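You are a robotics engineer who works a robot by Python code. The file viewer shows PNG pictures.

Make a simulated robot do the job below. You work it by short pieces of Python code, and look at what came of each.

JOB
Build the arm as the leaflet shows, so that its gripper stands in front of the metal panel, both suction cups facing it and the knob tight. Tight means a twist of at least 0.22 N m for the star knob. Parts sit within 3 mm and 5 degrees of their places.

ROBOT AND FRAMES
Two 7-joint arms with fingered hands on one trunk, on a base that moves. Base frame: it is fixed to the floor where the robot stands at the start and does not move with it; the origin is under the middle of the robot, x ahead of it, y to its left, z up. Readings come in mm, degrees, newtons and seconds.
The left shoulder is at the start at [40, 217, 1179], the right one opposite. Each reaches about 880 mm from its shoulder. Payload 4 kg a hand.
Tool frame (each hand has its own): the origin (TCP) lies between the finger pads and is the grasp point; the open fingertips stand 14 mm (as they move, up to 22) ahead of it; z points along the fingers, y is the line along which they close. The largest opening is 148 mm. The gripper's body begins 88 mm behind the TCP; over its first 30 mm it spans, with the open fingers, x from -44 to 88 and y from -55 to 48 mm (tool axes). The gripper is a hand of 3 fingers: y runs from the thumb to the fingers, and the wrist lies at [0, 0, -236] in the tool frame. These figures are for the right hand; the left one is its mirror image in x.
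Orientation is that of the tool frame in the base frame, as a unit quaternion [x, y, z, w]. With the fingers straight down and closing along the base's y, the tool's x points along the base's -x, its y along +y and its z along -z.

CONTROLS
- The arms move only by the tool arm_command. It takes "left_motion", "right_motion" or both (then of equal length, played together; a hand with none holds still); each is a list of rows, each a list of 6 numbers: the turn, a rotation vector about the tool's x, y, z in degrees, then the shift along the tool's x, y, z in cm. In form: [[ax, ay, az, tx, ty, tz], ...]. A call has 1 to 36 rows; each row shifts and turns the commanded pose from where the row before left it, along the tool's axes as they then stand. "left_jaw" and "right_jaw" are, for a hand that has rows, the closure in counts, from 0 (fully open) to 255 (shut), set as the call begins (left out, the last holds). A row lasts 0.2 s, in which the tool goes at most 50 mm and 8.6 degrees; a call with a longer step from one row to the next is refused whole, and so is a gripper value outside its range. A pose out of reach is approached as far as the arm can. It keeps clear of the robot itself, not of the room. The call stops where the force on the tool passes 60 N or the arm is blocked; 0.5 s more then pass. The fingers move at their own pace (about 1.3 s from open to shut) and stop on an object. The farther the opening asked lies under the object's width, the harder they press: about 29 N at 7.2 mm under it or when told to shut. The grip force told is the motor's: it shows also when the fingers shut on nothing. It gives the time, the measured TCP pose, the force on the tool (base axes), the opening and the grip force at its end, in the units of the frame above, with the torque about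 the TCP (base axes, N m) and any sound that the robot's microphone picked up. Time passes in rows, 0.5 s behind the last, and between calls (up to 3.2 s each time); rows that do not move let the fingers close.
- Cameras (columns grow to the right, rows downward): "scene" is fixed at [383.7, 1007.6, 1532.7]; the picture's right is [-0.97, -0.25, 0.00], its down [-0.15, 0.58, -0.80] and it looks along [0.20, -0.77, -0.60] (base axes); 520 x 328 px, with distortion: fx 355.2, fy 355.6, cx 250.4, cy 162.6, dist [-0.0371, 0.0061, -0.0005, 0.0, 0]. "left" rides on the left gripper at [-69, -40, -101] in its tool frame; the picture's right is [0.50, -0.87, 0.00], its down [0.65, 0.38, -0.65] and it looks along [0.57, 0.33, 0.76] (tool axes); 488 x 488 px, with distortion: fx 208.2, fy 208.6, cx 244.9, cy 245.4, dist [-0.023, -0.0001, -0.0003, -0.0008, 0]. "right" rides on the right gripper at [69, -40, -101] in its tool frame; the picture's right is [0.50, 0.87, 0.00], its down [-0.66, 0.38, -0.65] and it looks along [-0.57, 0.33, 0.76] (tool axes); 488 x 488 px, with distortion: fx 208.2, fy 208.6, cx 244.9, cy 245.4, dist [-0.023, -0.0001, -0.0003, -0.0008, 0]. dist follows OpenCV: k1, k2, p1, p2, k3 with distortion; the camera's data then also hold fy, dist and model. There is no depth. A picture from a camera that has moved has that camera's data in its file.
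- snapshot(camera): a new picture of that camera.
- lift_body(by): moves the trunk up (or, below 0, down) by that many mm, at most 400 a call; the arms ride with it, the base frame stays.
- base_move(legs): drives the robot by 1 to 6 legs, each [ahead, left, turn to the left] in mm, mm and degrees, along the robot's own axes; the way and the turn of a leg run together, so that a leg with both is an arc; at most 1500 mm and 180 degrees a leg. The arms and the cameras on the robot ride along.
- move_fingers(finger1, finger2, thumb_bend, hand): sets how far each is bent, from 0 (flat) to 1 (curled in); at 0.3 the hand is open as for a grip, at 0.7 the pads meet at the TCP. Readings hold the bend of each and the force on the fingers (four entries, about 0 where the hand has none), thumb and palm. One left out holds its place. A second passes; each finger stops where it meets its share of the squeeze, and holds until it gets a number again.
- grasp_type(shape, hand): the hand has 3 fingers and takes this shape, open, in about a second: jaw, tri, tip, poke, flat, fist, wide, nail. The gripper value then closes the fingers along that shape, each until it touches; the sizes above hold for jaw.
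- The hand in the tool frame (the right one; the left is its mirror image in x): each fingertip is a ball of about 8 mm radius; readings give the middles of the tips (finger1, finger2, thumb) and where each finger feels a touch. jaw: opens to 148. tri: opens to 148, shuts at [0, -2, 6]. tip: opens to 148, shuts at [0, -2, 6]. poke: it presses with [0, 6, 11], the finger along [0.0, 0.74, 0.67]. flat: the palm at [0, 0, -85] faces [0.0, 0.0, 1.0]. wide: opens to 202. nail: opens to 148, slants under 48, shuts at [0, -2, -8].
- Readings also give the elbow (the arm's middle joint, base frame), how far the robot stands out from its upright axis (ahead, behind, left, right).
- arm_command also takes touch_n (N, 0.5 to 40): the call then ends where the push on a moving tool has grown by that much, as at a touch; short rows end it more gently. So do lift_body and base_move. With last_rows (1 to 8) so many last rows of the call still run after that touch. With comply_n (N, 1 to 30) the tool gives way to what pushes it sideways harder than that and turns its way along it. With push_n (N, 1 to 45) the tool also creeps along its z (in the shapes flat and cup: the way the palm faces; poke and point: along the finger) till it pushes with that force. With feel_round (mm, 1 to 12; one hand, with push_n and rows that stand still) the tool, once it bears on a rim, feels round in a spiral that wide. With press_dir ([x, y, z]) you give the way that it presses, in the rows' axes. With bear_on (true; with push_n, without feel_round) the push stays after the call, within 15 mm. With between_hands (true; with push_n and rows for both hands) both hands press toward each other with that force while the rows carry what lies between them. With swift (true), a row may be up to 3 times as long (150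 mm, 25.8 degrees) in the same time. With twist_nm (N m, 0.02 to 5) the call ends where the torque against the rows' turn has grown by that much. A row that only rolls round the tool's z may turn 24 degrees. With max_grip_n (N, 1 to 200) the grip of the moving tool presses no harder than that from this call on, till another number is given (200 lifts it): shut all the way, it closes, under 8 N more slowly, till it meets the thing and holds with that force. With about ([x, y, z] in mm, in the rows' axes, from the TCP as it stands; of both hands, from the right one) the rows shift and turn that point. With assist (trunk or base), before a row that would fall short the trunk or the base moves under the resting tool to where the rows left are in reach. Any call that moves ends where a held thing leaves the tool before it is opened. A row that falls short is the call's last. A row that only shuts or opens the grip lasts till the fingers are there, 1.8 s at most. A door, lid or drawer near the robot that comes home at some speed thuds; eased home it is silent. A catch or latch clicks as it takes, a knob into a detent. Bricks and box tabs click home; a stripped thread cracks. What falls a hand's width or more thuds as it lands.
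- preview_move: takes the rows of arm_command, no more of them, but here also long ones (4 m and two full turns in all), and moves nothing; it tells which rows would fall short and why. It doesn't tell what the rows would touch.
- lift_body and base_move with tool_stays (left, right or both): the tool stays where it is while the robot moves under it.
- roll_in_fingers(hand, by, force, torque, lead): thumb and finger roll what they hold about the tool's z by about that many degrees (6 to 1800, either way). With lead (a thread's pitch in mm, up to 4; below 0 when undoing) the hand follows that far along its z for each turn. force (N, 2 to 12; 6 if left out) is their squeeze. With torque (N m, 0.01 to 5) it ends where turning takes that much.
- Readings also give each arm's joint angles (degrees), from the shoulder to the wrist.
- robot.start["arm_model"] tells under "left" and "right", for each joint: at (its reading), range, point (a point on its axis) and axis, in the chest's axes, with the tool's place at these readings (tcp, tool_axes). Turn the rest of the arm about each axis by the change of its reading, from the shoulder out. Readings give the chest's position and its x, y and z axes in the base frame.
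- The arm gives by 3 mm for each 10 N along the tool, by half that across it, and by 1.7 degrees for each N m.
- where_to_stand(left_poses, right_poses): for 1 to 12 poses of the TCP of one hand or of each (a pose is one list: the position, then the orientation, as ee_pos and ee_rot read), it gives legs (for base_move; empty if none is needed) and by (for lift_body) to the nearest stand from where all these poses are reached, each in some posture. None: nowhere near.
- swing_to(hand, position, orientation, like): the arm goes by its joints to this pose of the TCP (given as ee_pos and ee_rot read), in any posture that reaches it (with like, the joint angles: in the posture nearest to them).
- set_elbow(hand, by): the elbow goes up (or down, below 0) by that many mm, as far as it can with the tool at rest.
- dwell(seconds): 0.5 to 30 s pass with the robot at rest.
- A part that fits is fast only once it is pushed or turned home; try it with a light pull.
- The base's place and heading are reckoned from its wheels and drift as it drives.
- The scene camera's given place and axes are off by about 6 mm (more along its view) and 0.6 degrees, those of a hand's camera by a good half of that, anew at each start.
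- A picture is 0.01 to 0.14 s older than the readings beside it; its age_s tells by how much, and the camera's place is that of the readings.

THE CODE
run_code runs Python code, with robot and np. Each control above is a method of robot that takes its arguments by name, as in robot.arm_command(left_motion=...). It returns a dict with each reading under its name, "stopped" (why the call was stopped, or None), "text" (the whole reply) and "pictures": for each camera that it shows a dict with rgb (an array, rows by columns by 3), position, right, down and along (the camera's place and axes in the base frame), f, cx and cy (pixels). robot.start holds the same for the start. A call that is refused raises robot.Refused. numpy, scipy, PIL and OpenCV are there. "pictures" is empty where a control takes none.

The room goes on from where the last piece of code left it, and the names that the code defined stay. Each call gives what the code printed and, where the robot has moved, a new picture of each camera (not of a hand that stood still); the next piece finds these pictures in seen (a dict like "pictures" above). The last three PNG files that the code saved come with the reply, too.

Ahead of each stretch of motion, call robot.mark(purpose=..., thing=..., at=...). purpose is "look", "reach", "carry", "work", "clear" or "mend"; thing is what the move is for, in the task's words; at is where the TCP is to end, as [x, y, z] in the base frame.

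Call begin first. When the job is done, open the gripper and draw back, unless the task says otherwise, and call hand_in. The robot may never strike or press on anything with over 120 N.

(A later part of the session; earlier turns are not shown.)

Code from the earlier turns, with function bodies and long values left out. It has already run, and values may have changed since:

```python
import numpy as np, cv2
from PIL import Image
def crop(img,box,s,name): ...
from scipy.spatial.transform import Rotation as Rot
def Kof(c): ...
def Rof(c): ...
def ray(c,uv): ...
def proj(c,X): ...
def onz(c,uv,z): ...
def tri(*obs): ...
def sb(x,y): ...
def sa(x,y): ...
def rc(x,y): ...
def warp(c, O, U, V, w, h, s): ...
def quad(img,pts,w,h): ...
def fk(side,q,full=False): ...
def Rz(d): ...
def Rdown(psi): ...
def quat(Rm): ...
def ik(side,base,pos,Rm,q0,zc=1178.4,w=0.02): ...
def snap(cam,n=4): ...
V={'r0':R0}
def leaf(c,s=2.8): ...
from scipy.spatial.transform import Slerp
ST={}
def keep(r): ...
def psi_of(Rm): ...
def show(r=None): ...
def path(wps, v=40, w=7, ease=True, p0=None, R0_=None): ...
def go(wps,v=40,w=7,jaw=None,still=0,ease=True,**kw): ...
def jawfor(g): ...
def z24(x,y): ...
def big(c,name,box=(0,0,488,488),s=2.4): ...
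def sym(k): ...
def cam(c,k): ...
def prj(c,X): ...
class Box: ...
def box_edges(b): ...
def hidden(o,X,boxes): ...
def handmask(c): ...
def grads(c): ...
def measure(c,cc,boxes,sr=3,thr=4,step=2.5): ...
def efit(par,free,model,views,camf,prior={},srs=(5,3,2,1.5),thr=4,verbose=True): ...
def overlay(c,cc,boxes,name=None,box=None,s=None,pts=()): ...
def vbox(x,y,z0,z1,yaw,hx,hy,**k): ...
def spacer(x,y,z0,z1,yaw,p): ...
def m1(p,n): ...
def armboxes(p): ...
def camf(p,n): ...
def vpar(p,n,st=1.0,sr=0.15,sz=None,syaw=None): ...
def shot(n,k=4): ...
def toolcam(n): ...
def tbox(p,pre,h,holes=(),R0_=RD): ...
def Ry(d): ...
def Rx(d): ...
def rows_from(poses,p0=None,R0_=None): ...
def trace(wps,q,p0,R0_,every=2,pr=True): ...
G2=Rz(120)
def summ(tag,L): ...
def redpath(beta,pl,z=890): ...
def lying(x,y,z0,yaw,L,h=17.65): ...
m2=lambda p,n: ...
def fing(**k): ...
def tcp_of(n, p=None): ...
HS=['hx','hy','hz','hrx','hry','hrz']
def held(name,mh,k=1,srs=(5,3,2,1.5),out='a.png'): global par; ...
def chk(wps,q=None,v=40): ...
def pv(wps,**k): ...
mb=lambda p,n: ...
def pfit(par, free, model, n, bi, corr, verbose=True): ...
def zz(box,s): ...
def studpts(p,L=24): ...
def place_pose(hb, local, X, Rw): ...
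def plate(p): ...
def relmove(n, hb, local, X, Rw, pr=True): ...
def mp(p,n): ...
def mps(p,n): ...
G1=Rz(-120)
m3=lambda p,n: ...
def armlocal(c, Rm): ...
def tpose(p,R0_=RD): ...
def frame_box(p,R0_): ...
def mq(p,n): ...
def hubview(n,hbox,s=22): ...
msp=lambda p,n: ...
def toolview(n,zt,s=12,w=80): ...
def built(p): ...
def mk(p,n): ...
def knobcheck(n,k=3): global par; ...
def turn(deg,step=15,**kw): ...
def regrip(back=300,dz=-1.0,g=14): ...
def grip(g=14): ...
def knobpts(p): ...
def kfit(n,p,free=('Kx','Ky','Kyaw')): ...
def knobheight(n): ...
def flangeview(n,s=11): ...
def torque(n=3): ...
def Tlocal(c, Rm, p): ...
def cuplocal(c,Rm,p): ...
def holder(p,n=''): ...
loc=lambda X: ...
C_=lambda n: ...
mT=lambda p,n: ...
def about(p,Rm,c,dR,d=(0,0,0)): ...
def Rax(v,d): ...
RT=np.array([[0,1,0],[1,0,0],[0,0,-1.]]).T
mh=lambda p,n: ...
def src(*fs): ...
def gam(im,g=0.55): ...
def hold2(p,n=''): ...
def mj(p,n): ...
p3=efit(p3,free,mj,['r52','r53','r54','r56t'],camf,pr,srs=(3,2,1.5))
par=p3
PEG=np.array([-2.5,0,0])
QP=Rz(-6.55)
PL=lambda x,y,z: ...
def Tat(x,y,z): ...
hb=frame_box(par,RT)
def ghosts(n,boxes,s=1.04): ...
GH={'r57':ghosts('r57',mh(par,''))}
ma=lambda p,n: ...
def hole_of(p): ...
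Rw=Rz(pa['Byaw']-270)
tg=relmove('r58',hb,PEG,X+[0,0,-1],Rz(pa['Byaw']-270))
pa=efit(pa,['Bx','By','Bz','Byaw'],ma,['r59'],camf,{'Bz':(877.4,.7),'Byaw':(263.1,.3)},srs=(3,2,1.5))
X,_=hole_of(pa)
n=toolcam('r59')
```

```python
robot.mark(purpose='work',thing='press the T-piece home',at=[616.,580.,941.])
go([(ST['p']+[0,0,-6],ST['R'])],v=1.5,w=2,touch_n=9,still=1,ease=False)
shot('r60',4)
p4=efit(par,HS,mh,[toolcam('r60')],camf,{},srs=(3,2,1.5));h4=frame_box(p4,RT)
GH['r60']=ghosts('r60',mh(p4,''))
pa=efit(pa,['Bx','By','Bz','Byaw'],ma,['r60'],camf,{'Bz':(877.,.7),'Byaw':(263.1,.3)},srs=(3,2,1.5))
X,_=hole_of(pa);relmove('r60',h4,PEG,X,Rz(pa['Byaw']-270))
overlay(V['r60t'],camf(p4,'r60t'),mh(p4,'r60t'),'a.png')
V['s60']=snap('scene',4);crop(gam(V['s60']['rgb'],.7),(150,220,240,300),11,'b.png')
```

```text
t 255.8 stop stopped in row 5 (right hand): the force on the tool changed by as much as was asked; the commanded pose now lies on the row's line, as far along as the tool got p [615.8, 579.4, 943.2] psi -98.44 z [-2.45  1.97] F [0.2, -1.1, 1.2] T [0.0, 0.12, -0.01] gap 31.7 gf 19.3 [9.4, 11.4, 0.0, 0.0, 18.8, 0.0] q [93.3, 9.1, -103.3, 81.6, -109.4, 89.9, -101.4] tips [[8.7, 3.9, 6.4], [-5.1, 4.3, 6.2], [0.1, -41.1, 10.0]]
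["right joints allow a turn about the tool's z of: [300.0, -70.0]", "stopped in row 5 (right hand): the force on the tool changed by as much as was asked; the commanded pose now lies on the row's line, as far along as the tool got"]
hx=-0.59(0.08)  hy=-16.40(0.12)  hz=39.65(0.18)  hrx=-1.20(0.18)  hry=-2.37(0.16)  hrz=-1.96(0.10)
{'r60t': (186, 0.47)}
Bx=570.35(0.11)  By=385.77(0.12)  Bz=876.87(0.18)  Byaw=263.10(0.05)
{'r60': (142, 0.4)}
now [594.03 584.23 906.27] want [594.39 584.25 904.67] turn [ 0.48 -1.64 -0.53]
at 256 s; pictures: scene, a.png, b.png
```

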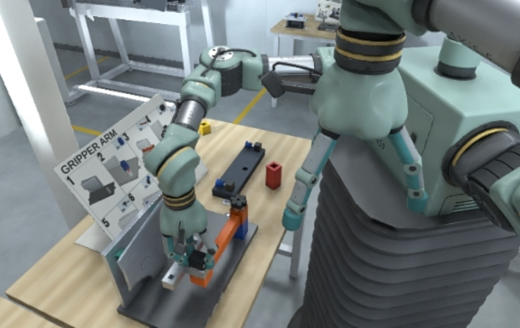

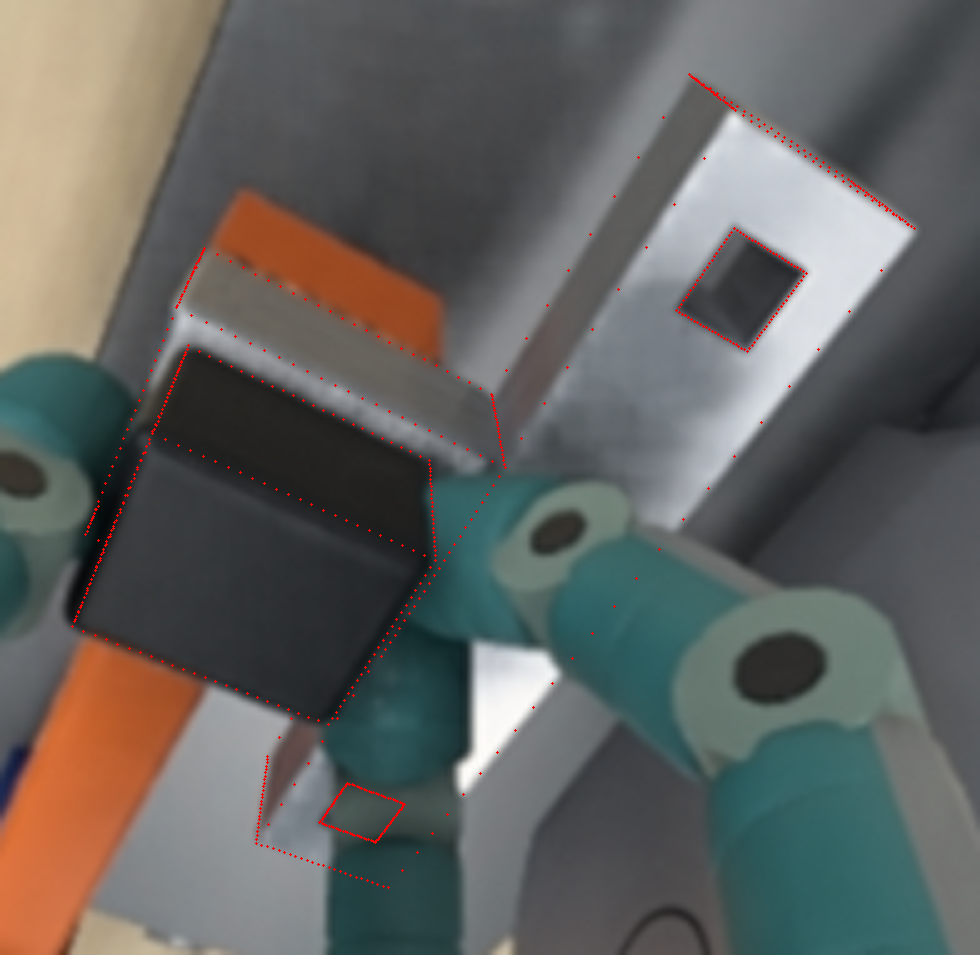

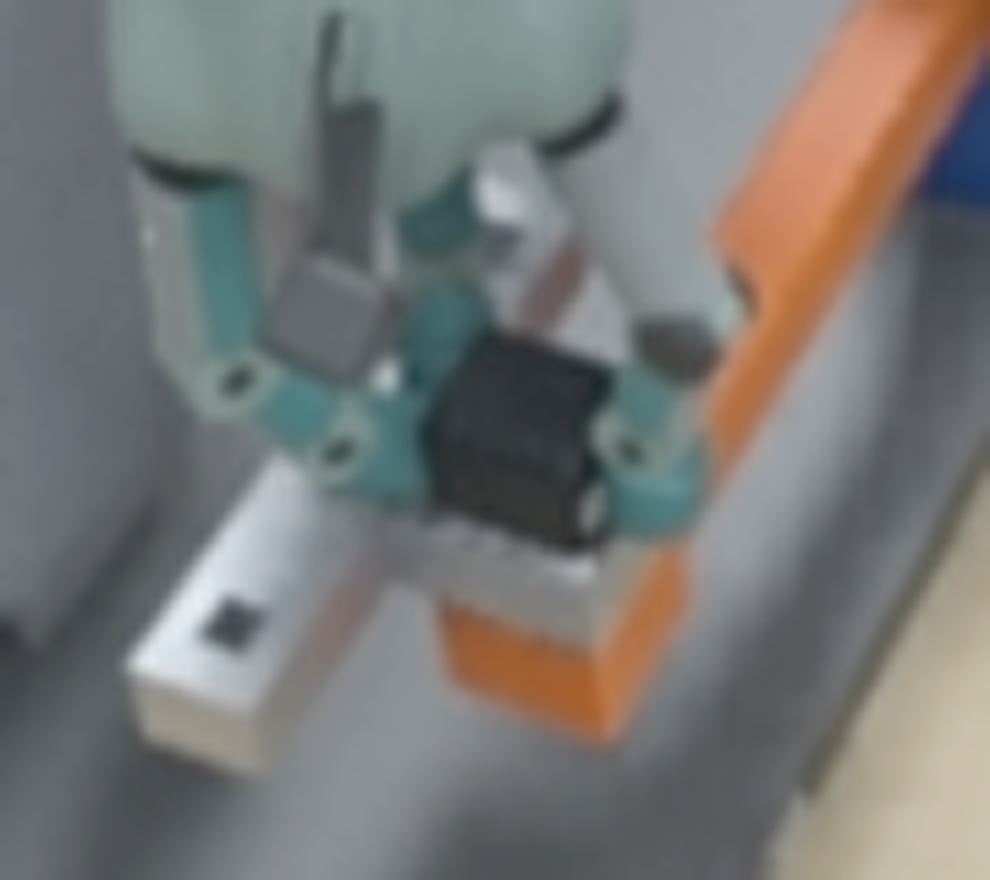

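```python
th=[]
for n in ['r0','r1','r2','r3','r4','r5','r6','r7','r12','r20','r21','r22','r24','r25','r28','r29','r36','r37','r52','r53']:
    im=cv2.resize(V[n]['rgb'],(244,244),interpolation=cv2.INTER_AREA).copy();cv2.putText(im,n,(5,20),0,.7,(255,0,0),2);th.append(im)
Image.fromarray(np.vstack([np.hstack(th[i:i+5]) for i in range(0,20,5)])).save('a.png')
crop(V['s56']['rgb'],(45,85,215,255),6,'b.png')
```

```text
at 256 s; pictures: a.png, b.png
```

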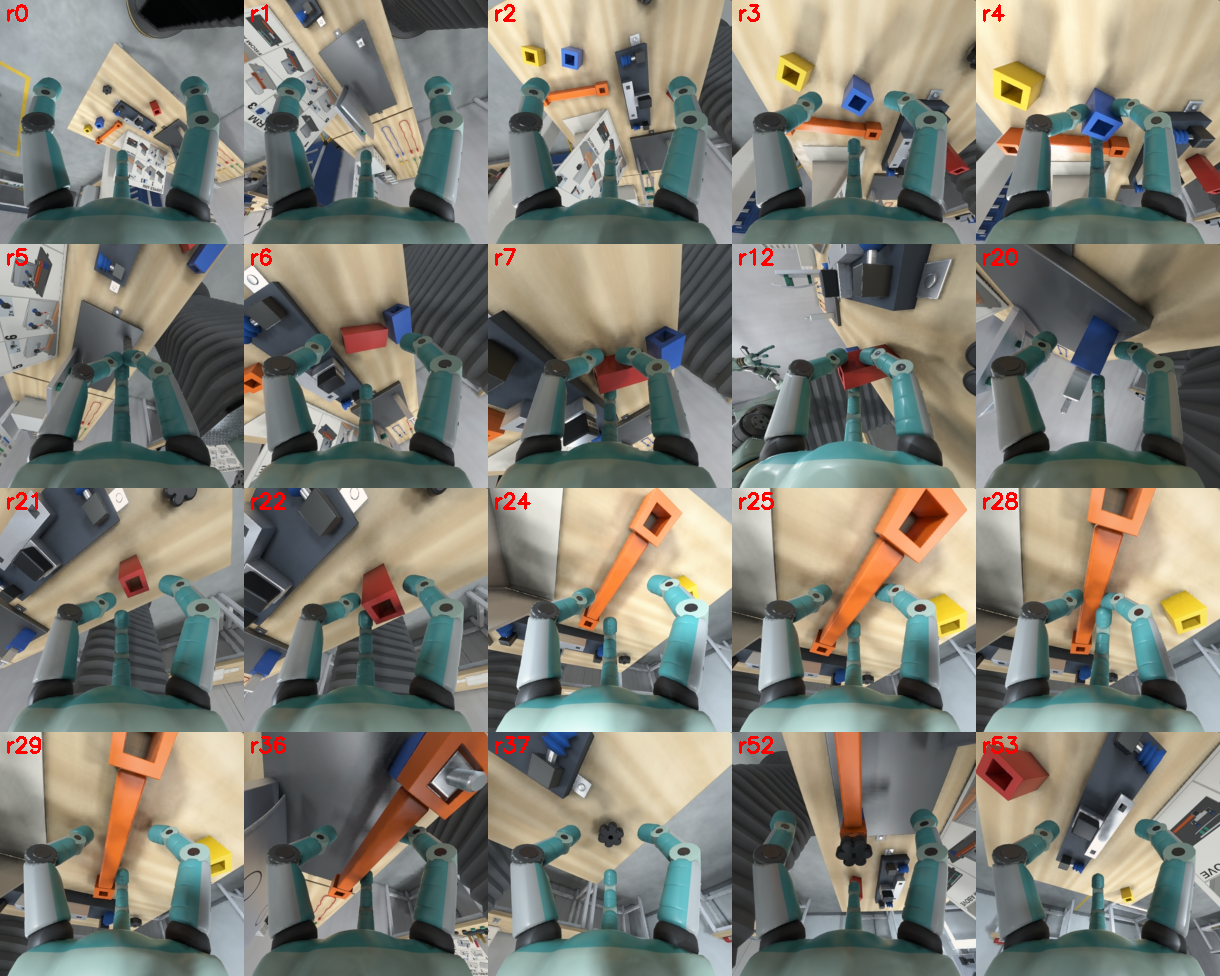

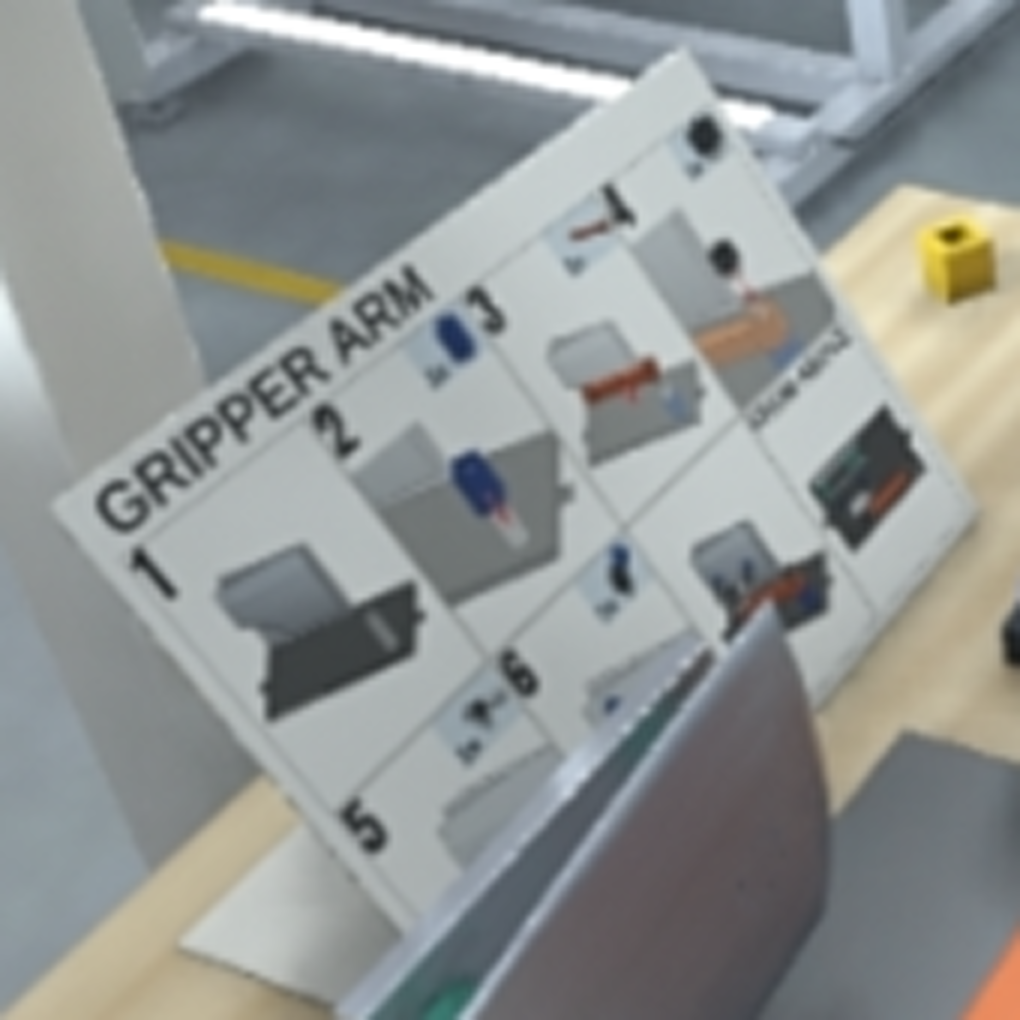

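```python
im=V['r5']['rgb'][0:330,0:150];im=np.rot90(im,-1)
Image.fromarray(cv2.resize(np.ascontiguousarray(im),None,fx=4,fy=4,interpolation=cv2.INTER_CUBIC)).save('a.png')
im=V['r1']['rgb'][0:330,0:200];im=np.rot90(im,-1)
Image.fromarray(cv2.resize(np.ascontiguousarray(im),None,fx=4,fy=4,interpolation=cv2.INTER_CUBIC)).save('b.png')
```

```text
at 256 s; pictures: a.png, b.png
```

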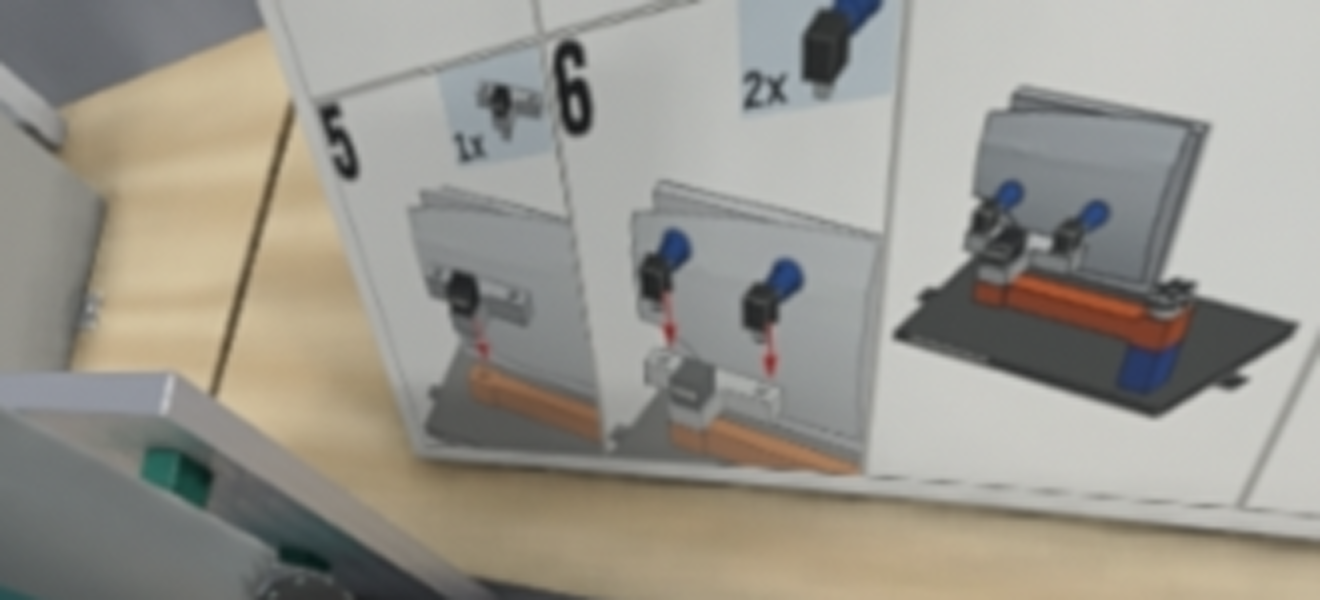

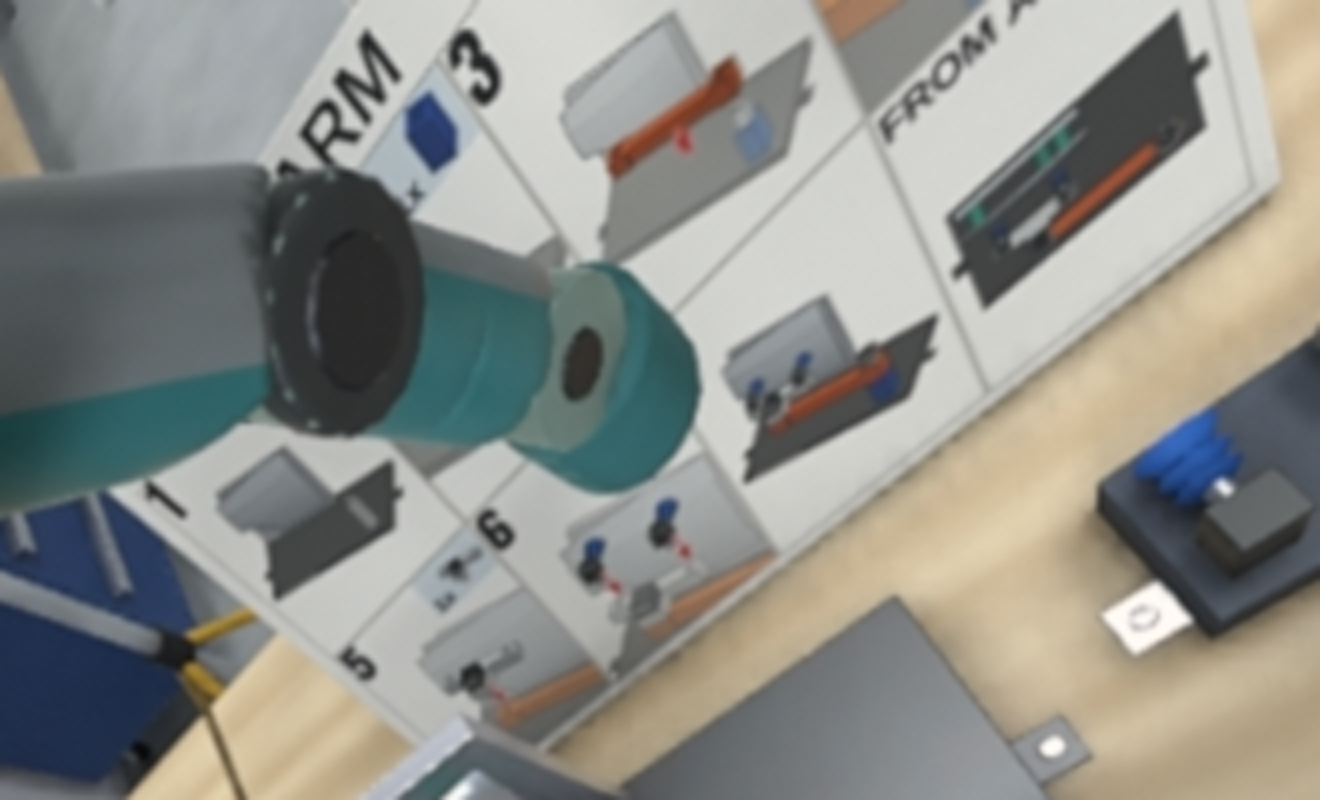

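```python
c=camf(par,'r60t')
ims=[]
for az,sg in ((30,-1),(270,1)):
    u=np.array([np.cos(np.radians(az)),np.sin(np.radians(az)),0]);nrm=np.array([-u[1],u[0],0])*sg
    im=warp(c,-10*u+9*nrm+[0,0,-100],u,(0,0,1),100,130,6).copy()
    for k in range(0,131,10):
        cv2.line(im,(k*6,0),(k*6,780),(255,255,0) if k==10 else (90,90,0),1);cv2.line(im,(0,k*6),(600,k*6),(255,255,0) if k==100 else (90,90,0),1)
        cv2.putText(im,str(k-10),(k*6+2,770),0,.4,(255,0,0),1);cv2.putText(im,str(k-100),(2,k*6-2),0,.4,(255,0,0),1)
    ims.append(im)
Image.fromarray(np.hstack(ims)).save('a.png')
big(V['r60'],'b.png')
```

```text
at 256 s; pictures: a.png, b.png
```

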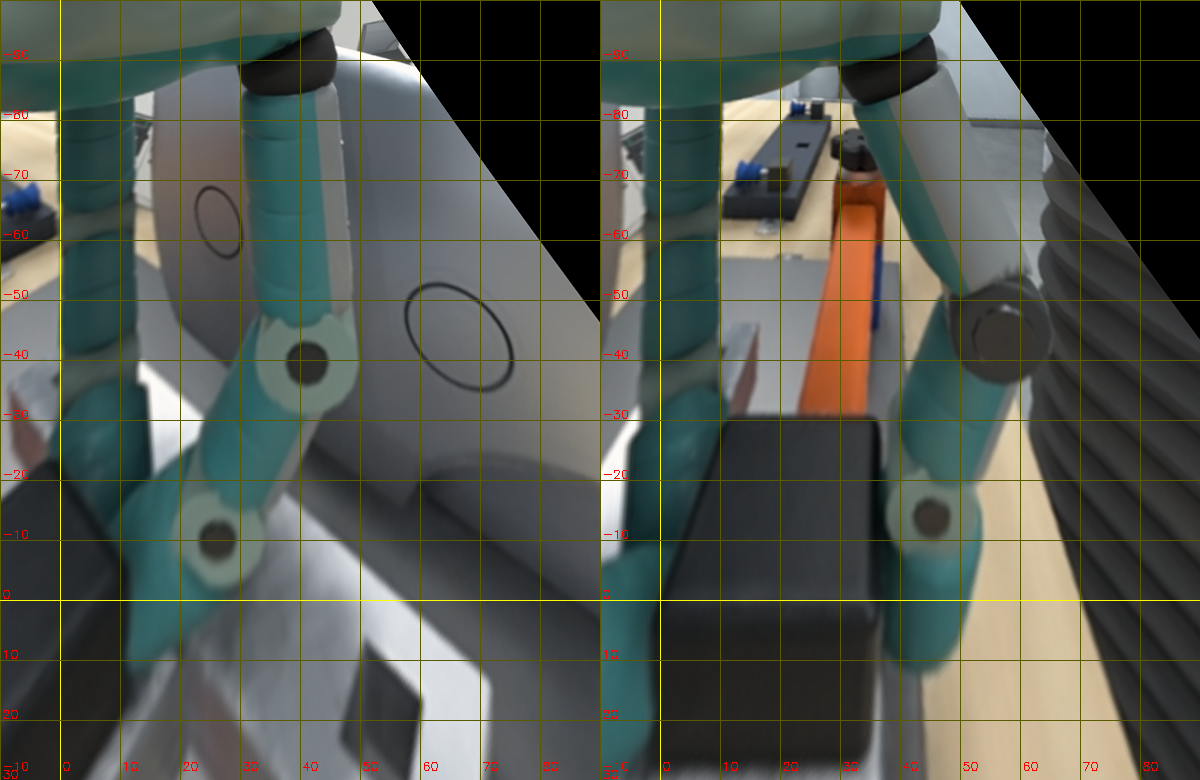

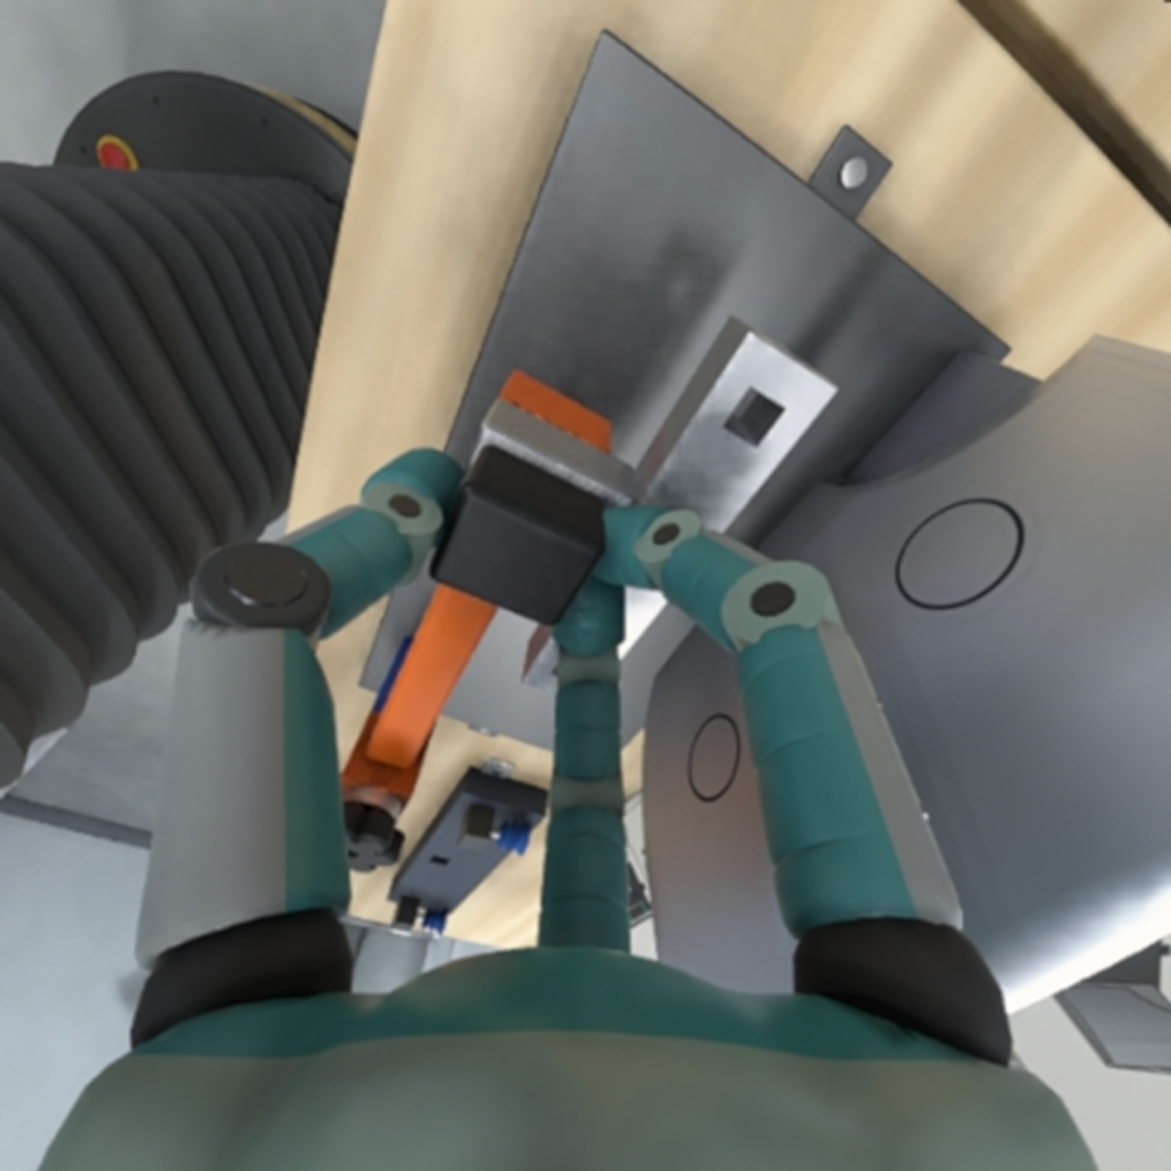

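```python
D=[]
for n,c in V.items():
    if 'tips' in c and not n.endswith('t'):
        for i,t in enumerate(c['tips']): D.append((round(float(np.hypot(t[0],t[1])),0),i,t[2]))
D=sorted(set(D));print([d for d in D if d[0]<50])
print(G1, psi_of(Rdown(-6.5)@G1), psi_of(Rdown(173.5)@G1),psi_of(Rdown(-6.5)@G2))
Q=Rz(par['Hyaw']);o=np.array([par['Tx'],par['Ty'],par['Hz']])
C1=o+Q@[par['C1x'],par['C1y'],0];C2=o+Q@[par['C2x'],par['C2y'],0];print(C1,C2)
for nm,Rg in (('b',Rdown(173.6)@G1),('c',Rdown(-6.4)@G2)):
    print(nm,psi_of(Rg))
    for C in (C2,C1):
        W=[(ST['p']+[0,0,55],ST['R']),(PL(35,0,1000),Rg),(C+[0,0,70],Rg),(C+[0,0,22],Rg)]
        chk(W);pv(path(W,45,8))
```

```text
[(6.0, 2, 6.4), (7.0, 1, 6.2), (8.0, 1, -2.9), (8.0, 1, 5.7), (8.0, 1, 7.8), (9.0, 0, 1.7), (9.0, 1, -3.7), (10.0, 0, 5.3), (10.0, 0, 6.4), (10.0, 0, 7.6), (10.0, 2, 6.9), (11.0, 0, 6.1), (12.0, 0, 6.0), (12.0, 1, -0.5), (12.0, 2, 6.6), (13.0, 1, 5.9), (14.0, 0, 5.8), (14.0, 2, 6.1), (16.0, 1, 6.0), (16.0, 1, 6.4), (16.0, 2, 5.9), (16.0, 2, 6.7), (17.0, 0, 5.3), (17.0, 0, 5.5), (17.0, 1, 5.6), (17.0, 1, 6.6), (17.0, 2, 5.9), (17.0, 2, 6.4), (18.0, 0, 5.8), (18.0, 0, 6.0), (18.0, 0, 6.3), (18.0, 0, 6.4), (18.0, 1, 5.7), (18.0, 1, 7.2), (20.0, 1, 5.3), (20.0, 2, 4.1), (21.0, 0, 5.8), (21.0, 0, 6.0), (22.0, 0, 5.1), (22.0, 1, 5.1), (23.0, 0, 4.9), (23.0, 0, 5.0), (23.0, 0, 5.6), (23.0, 1, 4.2), (23.0, 1, 5.3), (23.0, 2, 4.1), (23.0, 2, 4.5), (24.0, 0, 3.8), (24.0, 0, 5.1), (24.0, 0, 5.3), (24.0, 1, 4.9), (24.0, 1, 5.0), (24.0, 1, 5.4), (24.0, 2, 5.0), (24.0, 2, 5.5), (24.0, 2, 5.8), (25.0, 2, 4.7), (25.0, 2, 5.1), (26.0, 2, 5.2), (29.0, 0, 3.9), (29.0, 0, 4.3), (29.0, 1, 3.5), (29.0, 1, 5.5), (29.0, 2, 6.1), (32.0, 0, 5.5), (32.0, 1, 6.1), (34.0, 2, 12.7), (35.0, 0, 5.1), (35.0, 2, 5.0), (36.0, 0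, 4.9), (36.0, 1, 6.5), (36.0, 2, 12.1), (37.0, 0, 5.8), (37.0, 1, 5.9), (37.0, 2, 12.4), (38.0, 0, 5.5), (38.0, 1, 6.1), (38.0, 1, 7.7), (38.0, 2, 5.5), (38.0, 2, 12.1), (39.0, 1, 9.1), (39.0, 1, 9.8), (39.0, 1, 9.9), (41.0, 0, 9.0), (41.0, 2, 10.0), (45.0, 0, 5.2), (45.0, 1, 5.7), (45.0, 2, 6.2), (46.0, 2, 5.5), (47.0, 0, 4.6), (47.0, 0, 5.4), (47.0, 0, 6.2), (47.0, 1, 5.8), (47.0, 2, 5.5), (47.0, 2, 5.8), (48.0, 0, 6.1), (48.0, 0, 6.5), (48.0, 1, 5.5), (48.0, 1, 6.1), (48.0, 1, 6.3), (48.0, 2, 5.8), (48.0, 2, 6.4), (49.0, 0, 6.0), (49.0, 1, 5.9)]
[[-0.5   0.87  0.  ]
 [-0.87 -0.5  -0.  ]
 [-0.    0.    1.  ]] 113.49999999999999 -66.50000000000003 -126.5
[621.28   3.94 827.14] [646.64 231.   827.14]
b -66.40000000000003
 end [  91.   58. -121.  116. -125.   74. -137.    0.  605.  -12. 1217.] min|j6| 74.0 maxj4 124.0 j5 -125.0 maxj2 60.0 err 0.0 step 9.0
every row is in reach
 end [   9.   95.  -44.  116. -120.   66. -170.    0.  458. -159. 1242.] min|j6| 66.0 maxj4 131.0 j5 -126.0 maxj2 102.0 err 0.2 step 87.0
every row is in reach
c -126.4
 end [  86.   59. -114.  117. -127.   79.  -80.    0.  600.  -19. 1201.] min|j6| 79.0 maxj4 124.0 j5 -127.0 maxj2 61.0 err 0.0 step 9.0
every row is in reach
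 end [  99.   94. -128.  116. -125.   76. -115.    0.  439. -168. 1209.] min|j6| 76.0 maxj4 131.0 j5 -127.0 maxj2 98.0 err 0.0 step 9.0
every row is in reach
at 256 s; pictures: scene
```

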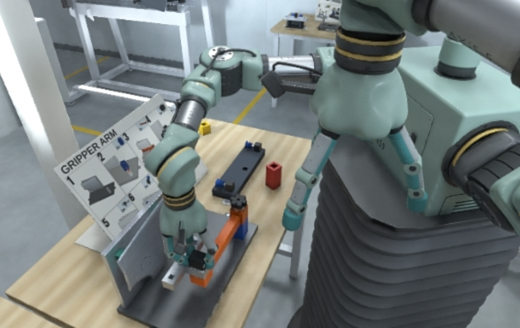

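```python
def cupgrasp(C,Qc,psi_g,Gk,clear=0,up=0,tilt=3,hz=16.5):
    G=Rdown(psi_g)@Rx(tilt);ey=Rdown(psi_g)[:,1]
    face=C+ey*(par['Cw']+clear)+[0,0,hz+up]      # contact point on the pair's face
    return face-G@np.array([0,-0.8,6]),G@Gk
hv=cupgrasp(C2,Q,173.6,G1,clear=4.5,up=42);print(hv[0])
robot.mark(purpose='clear',thing='T-piece',at=[618.,579.,995.])
fing(thumb_bend=0.46)
p0=ST['p'].copy();R0_=ST['R'].copy()
go([(p0+QP@[2.5,0,3],R0_),(p0+QP@[3,0,20],R0_),(p0+QP@[3,-8,48],R0_)],v=14,w=5)
shot('r61',4);big(V['r61'],'a.png')
V['s61']=snap('scene',4);crop(gam(V['s61']['rgb'],.7),(150,220,240,300),11,'b.png')
```

```text
[644.84 214.94 891.59]
t 257.2 stop None p [616.9, 581.6, 942.4] psi -98.60 z [-2.04  2.02] F [2.2, -0.9, 0.9] T [-0.03, -0.02, 0.03] gap 53.1 gf 1.2 [0.0, 2.4, 0.1, 0.0, 0.0, 0.0] q [93.3, 9.1, -103.5, 81.7, -109.7, 89.7, -101.1] tips [[13.7, 3.8, 6.9], [0.5, 3.9, 4.7], [0.8, -63.0, 8.1]]
  bend [0.66, 0.73, 0.46] touch [None, [1.8, -1.1, 3.9], None]
t 259.0 stop None p [618.0, 572.3, 990.6] psi -98.60 z [-2.04  2.02] F [0.0, 0.0, -0.5] T [-0.03, -0.01, 0.0] gap 42.7 gf 0.1 [0.0, 0.1, 0.1, 0.0, 0.0, 0.1] q [98.3, 10.9, -102.2, 84.1, -107.0, 93.2, -102.5] tips [[8.2, 4.0, 6.0], [-7.9, 3.7, 6.3], [-1.0, -53.6, 6.3]]
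["right joints allow a turn about the tool's z of: [300.0, -70.0]"]
at 259 s; pictures: scene, right, a.png, b.png
```

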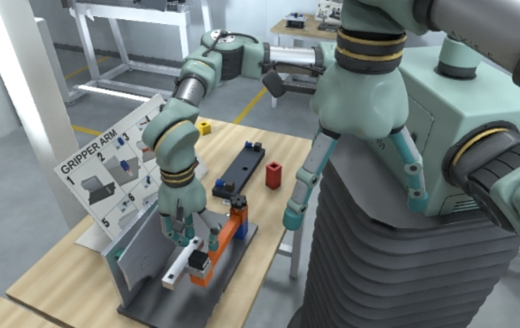

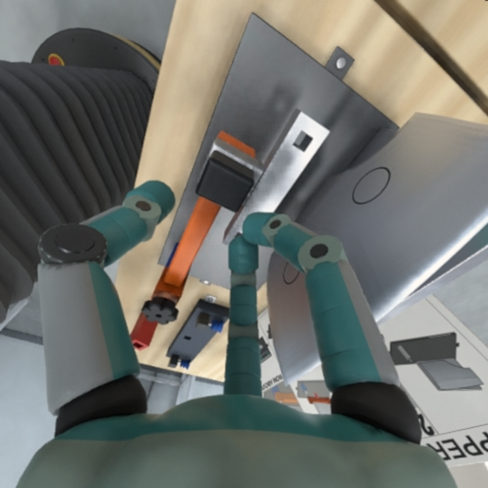

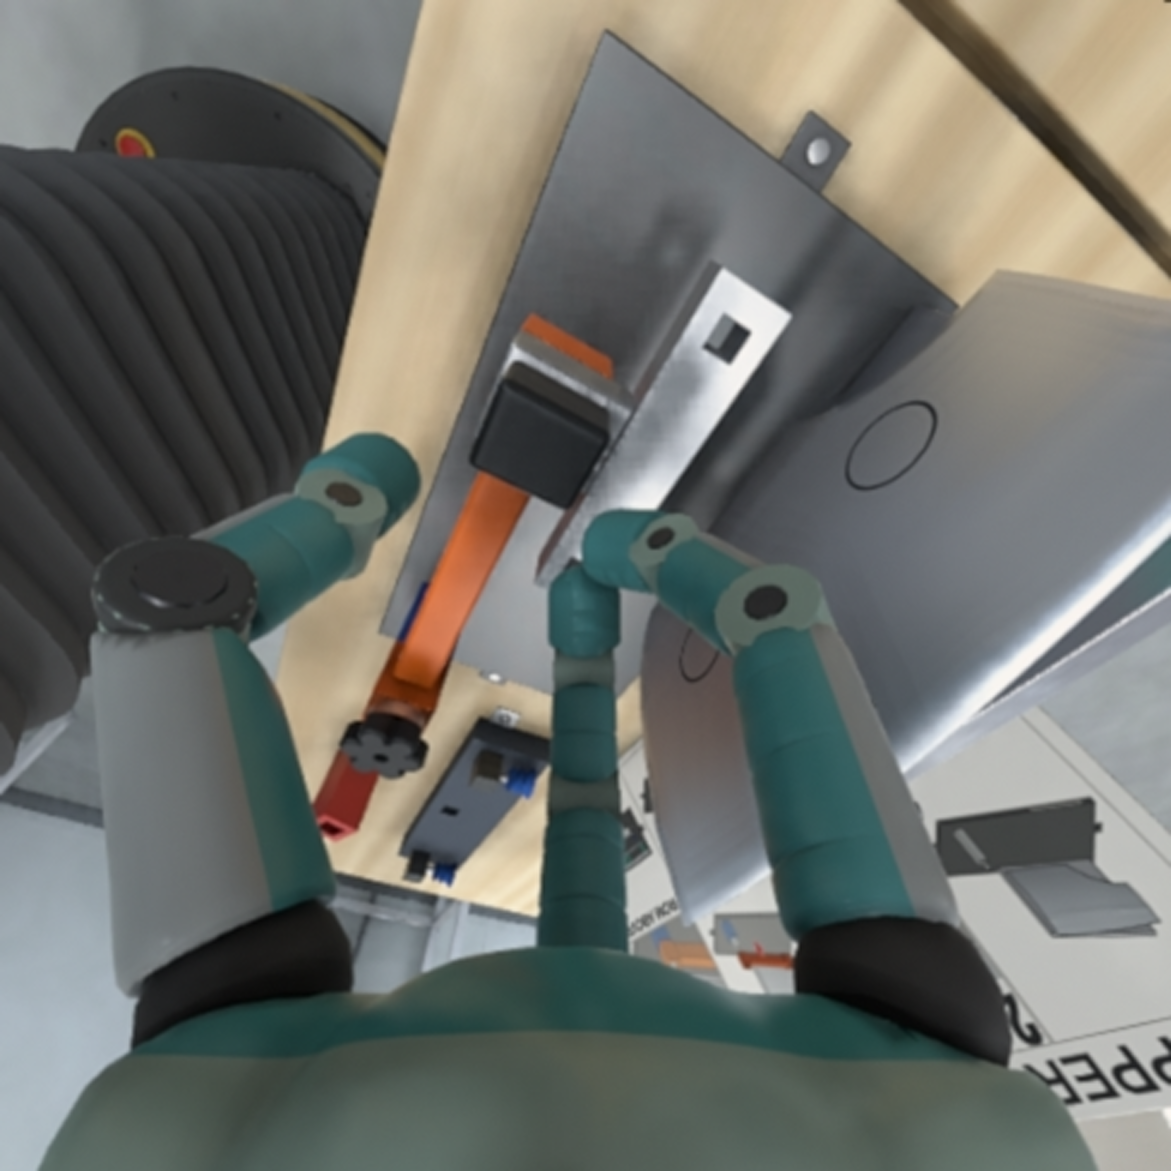

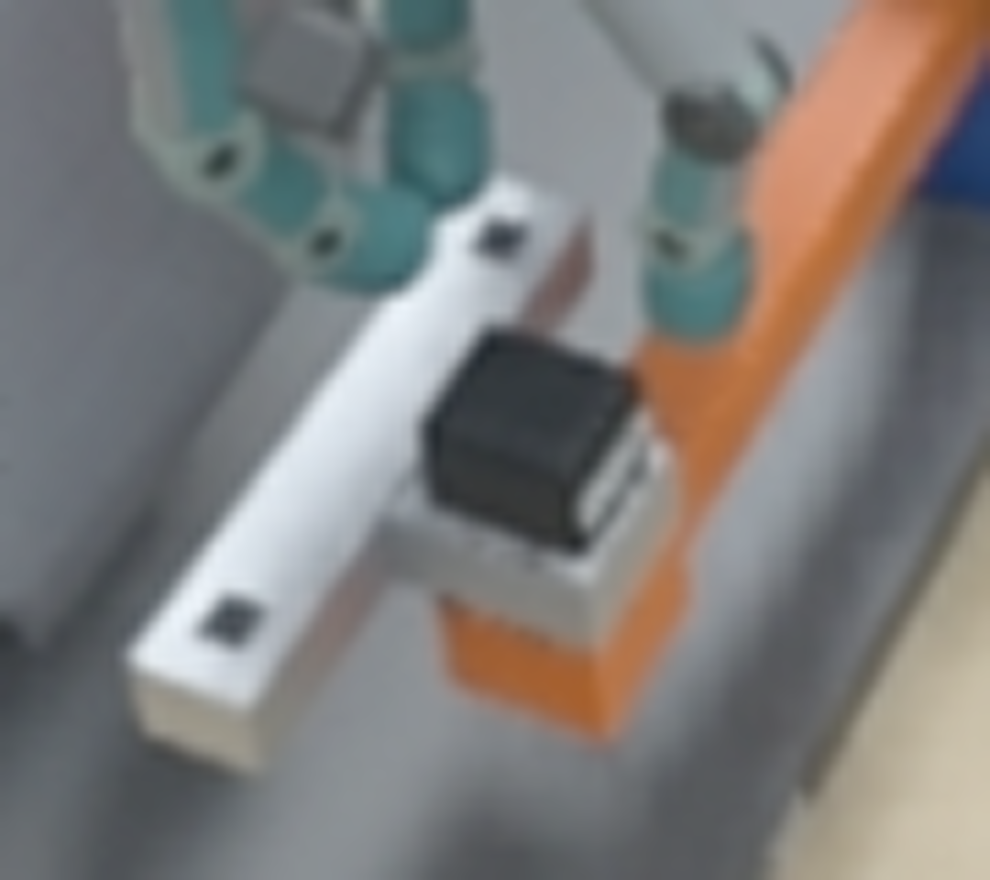

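```python
def Upose(p):
    Ru=Rz(p['Uyaw'])@Ry(p['Upit'])@Rx(p['Urol']);return np.array([p['Ux'],p['Uy'],p['Uz']])-Ru@PEG,Ru
def fingers(n):
    # ghost boxes along the three fingers, from the tip readings
    pt,Rt=tcp_of(n);B=[]
    for t,az in zip(V[n]['tips'],(30,150,270)):
        u=np.array([np.cos(np.radians(az)),np.sin(np.radians(az)),0]);r=np.dot(t,u);t=np.array(t,float)
        pts=[t,u*(21+.6*r)+[0,0,-11],u*(37+.5*r)+[0,0,-41],u*40+[0,0,-88]]
        for a,b in zip(pts[:-1],pts[1:]):
            d=b-a;L=np.linalg.norm(d);d/=L;w=np.cross([0,0,1],u);M=np.c_[d,w,np.cross(d,w)]
            B.append(Box(pt+Rt@((a+b)/2),Rt@M,(L/2+8,10,10),ghost=True))
    return B
mu=lambda p,n:Tlocal(*Upose(p),p)+built(p)+GH.get(n,[])
pa.update(Ux=594.5,Uy=584.5,Uz=905,Uyaw=-6.9,Upit=0,Urol=0)
GH['r61']=fingers('r61')
US=['Ux','Uy','Uz','Uyaw','Upit','Urol']
pa=efit(pa,US+['Bx','By','Bz','Byaw'],mu,['r61'],camf,{'Bz':(877.,1.5),'Byaw':(263.1,.3)},srs=(4,3,2,1.5))
print(hole_of(pa)[0])
overlay(V['r61'],camf(pa,'r61'),mu(pa,'r61'),'a.png')
def barhole(p,s):
    c,Ru=Upose(p);return c+Ru@np.array([p['Tbx'],s*p['Thy'],p['Tbh']]),Ru
print(barhole(pa,1)[0],barhole(pa,-1)[0])
```

```text
Ux=592.33(0.11)  Uy=585.04(0.08)  Uz=904.59(0.24)  Uyaw=-6.42(0.09)  Upit=1.75(0.17)  Urol=1.69(0.16)  Bx=568.50(0.12)  By=386.35(0.14)  Bz=876.88(0.23)  Byaw=263.12(0.06)
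{'r61': (358, 0.34)}
[592.43 584.84 904.68]
[638.28 629.01 926.35] [627.13 530.7  923.44]
at 259 s; pictures: a.png
```

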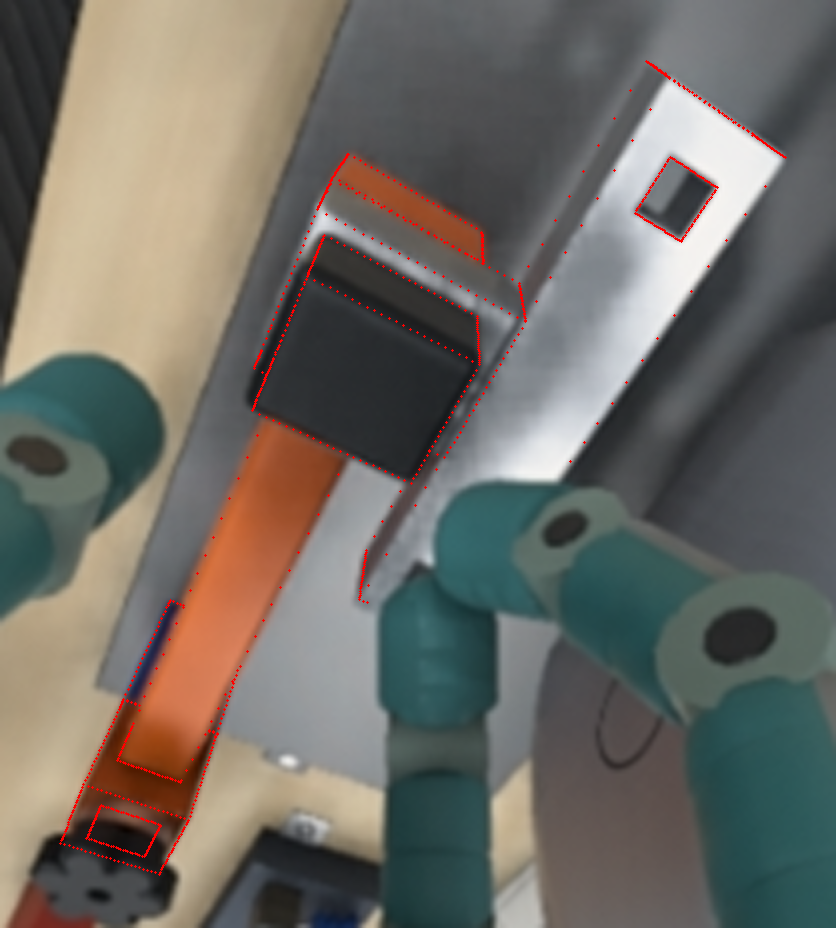

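```python
g2=cupgrasp(C2,Q,173.6,G1)
robot.mark(purpose='reach',thing='first suction cup',at=[float(x) for x in g2[0]])
fing(finger1=0.48,finger2=0.70,thumb_bend=0.70)
Rm_=Slerp([0,1],Rot.from_matrix([ST['R'],hv[1]]))
W=[(PL(32,60,995),Rm_(.35).as_matrix()),(PL(55,-70,970),Rm_(.8).as_matrix()),(hv[0]+[-2,12,22],hv[1]),hv]
chk(W);go(W,v=42,w=7,still=1)
shot('r62',4);big(V['r62'],'a.png')
```

```text
t 260.4 stop None p [618.0, 572.4, 990.6] psi -98.60 z [-2.04  2.02] F [0.1, 0.5, 0.1] T [0.0, 0.01, 0.02] gap 34.7 gf 0.1 [0.1, 0.0, 0.0, 0.0, 0.0, 0.0] q [98.3, 10.9, -102.2, 84.1, -107.0, 93.2, -102.6] tips [[38.7, 23.1, 6.7], [-6.9, 4.9, 6.5], [-0.4, -8.5, 6.6]]
  bend [0.5, 0.7, 0.7] touch None
 end [  97.   65. -121.  121. -122.   77. -142.    0.  583.  -47. 1236.] min|j6| 77.0 maxj4 125.0 j5 -122.0 maxj2 65.0 err 0.0 step 8.0
t 264.0 stop None p [645.9, 216.1, 889.1] psi -66.33 z [0.48 3.24] F [0.3, 0.6, -0.4] T [0.0, -0.04, -0.03] gap 38.0 gf 0.1 [0.1, 0.0, 0.1, 0.0, 0.1, 0.0] q [97.5, 65.4, -119.8, 122.0, -122.1, 77.4, -142.1] tips [[42.5, 23.2, 6.0], [-6.9, 4.9, 6.5], [-0.4, -8.5, 6.6]]
["right joints allow a turn about the tool's z of: [330.0, -30.0]"]
at 264 s; pictures: scene, right, a.png
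```

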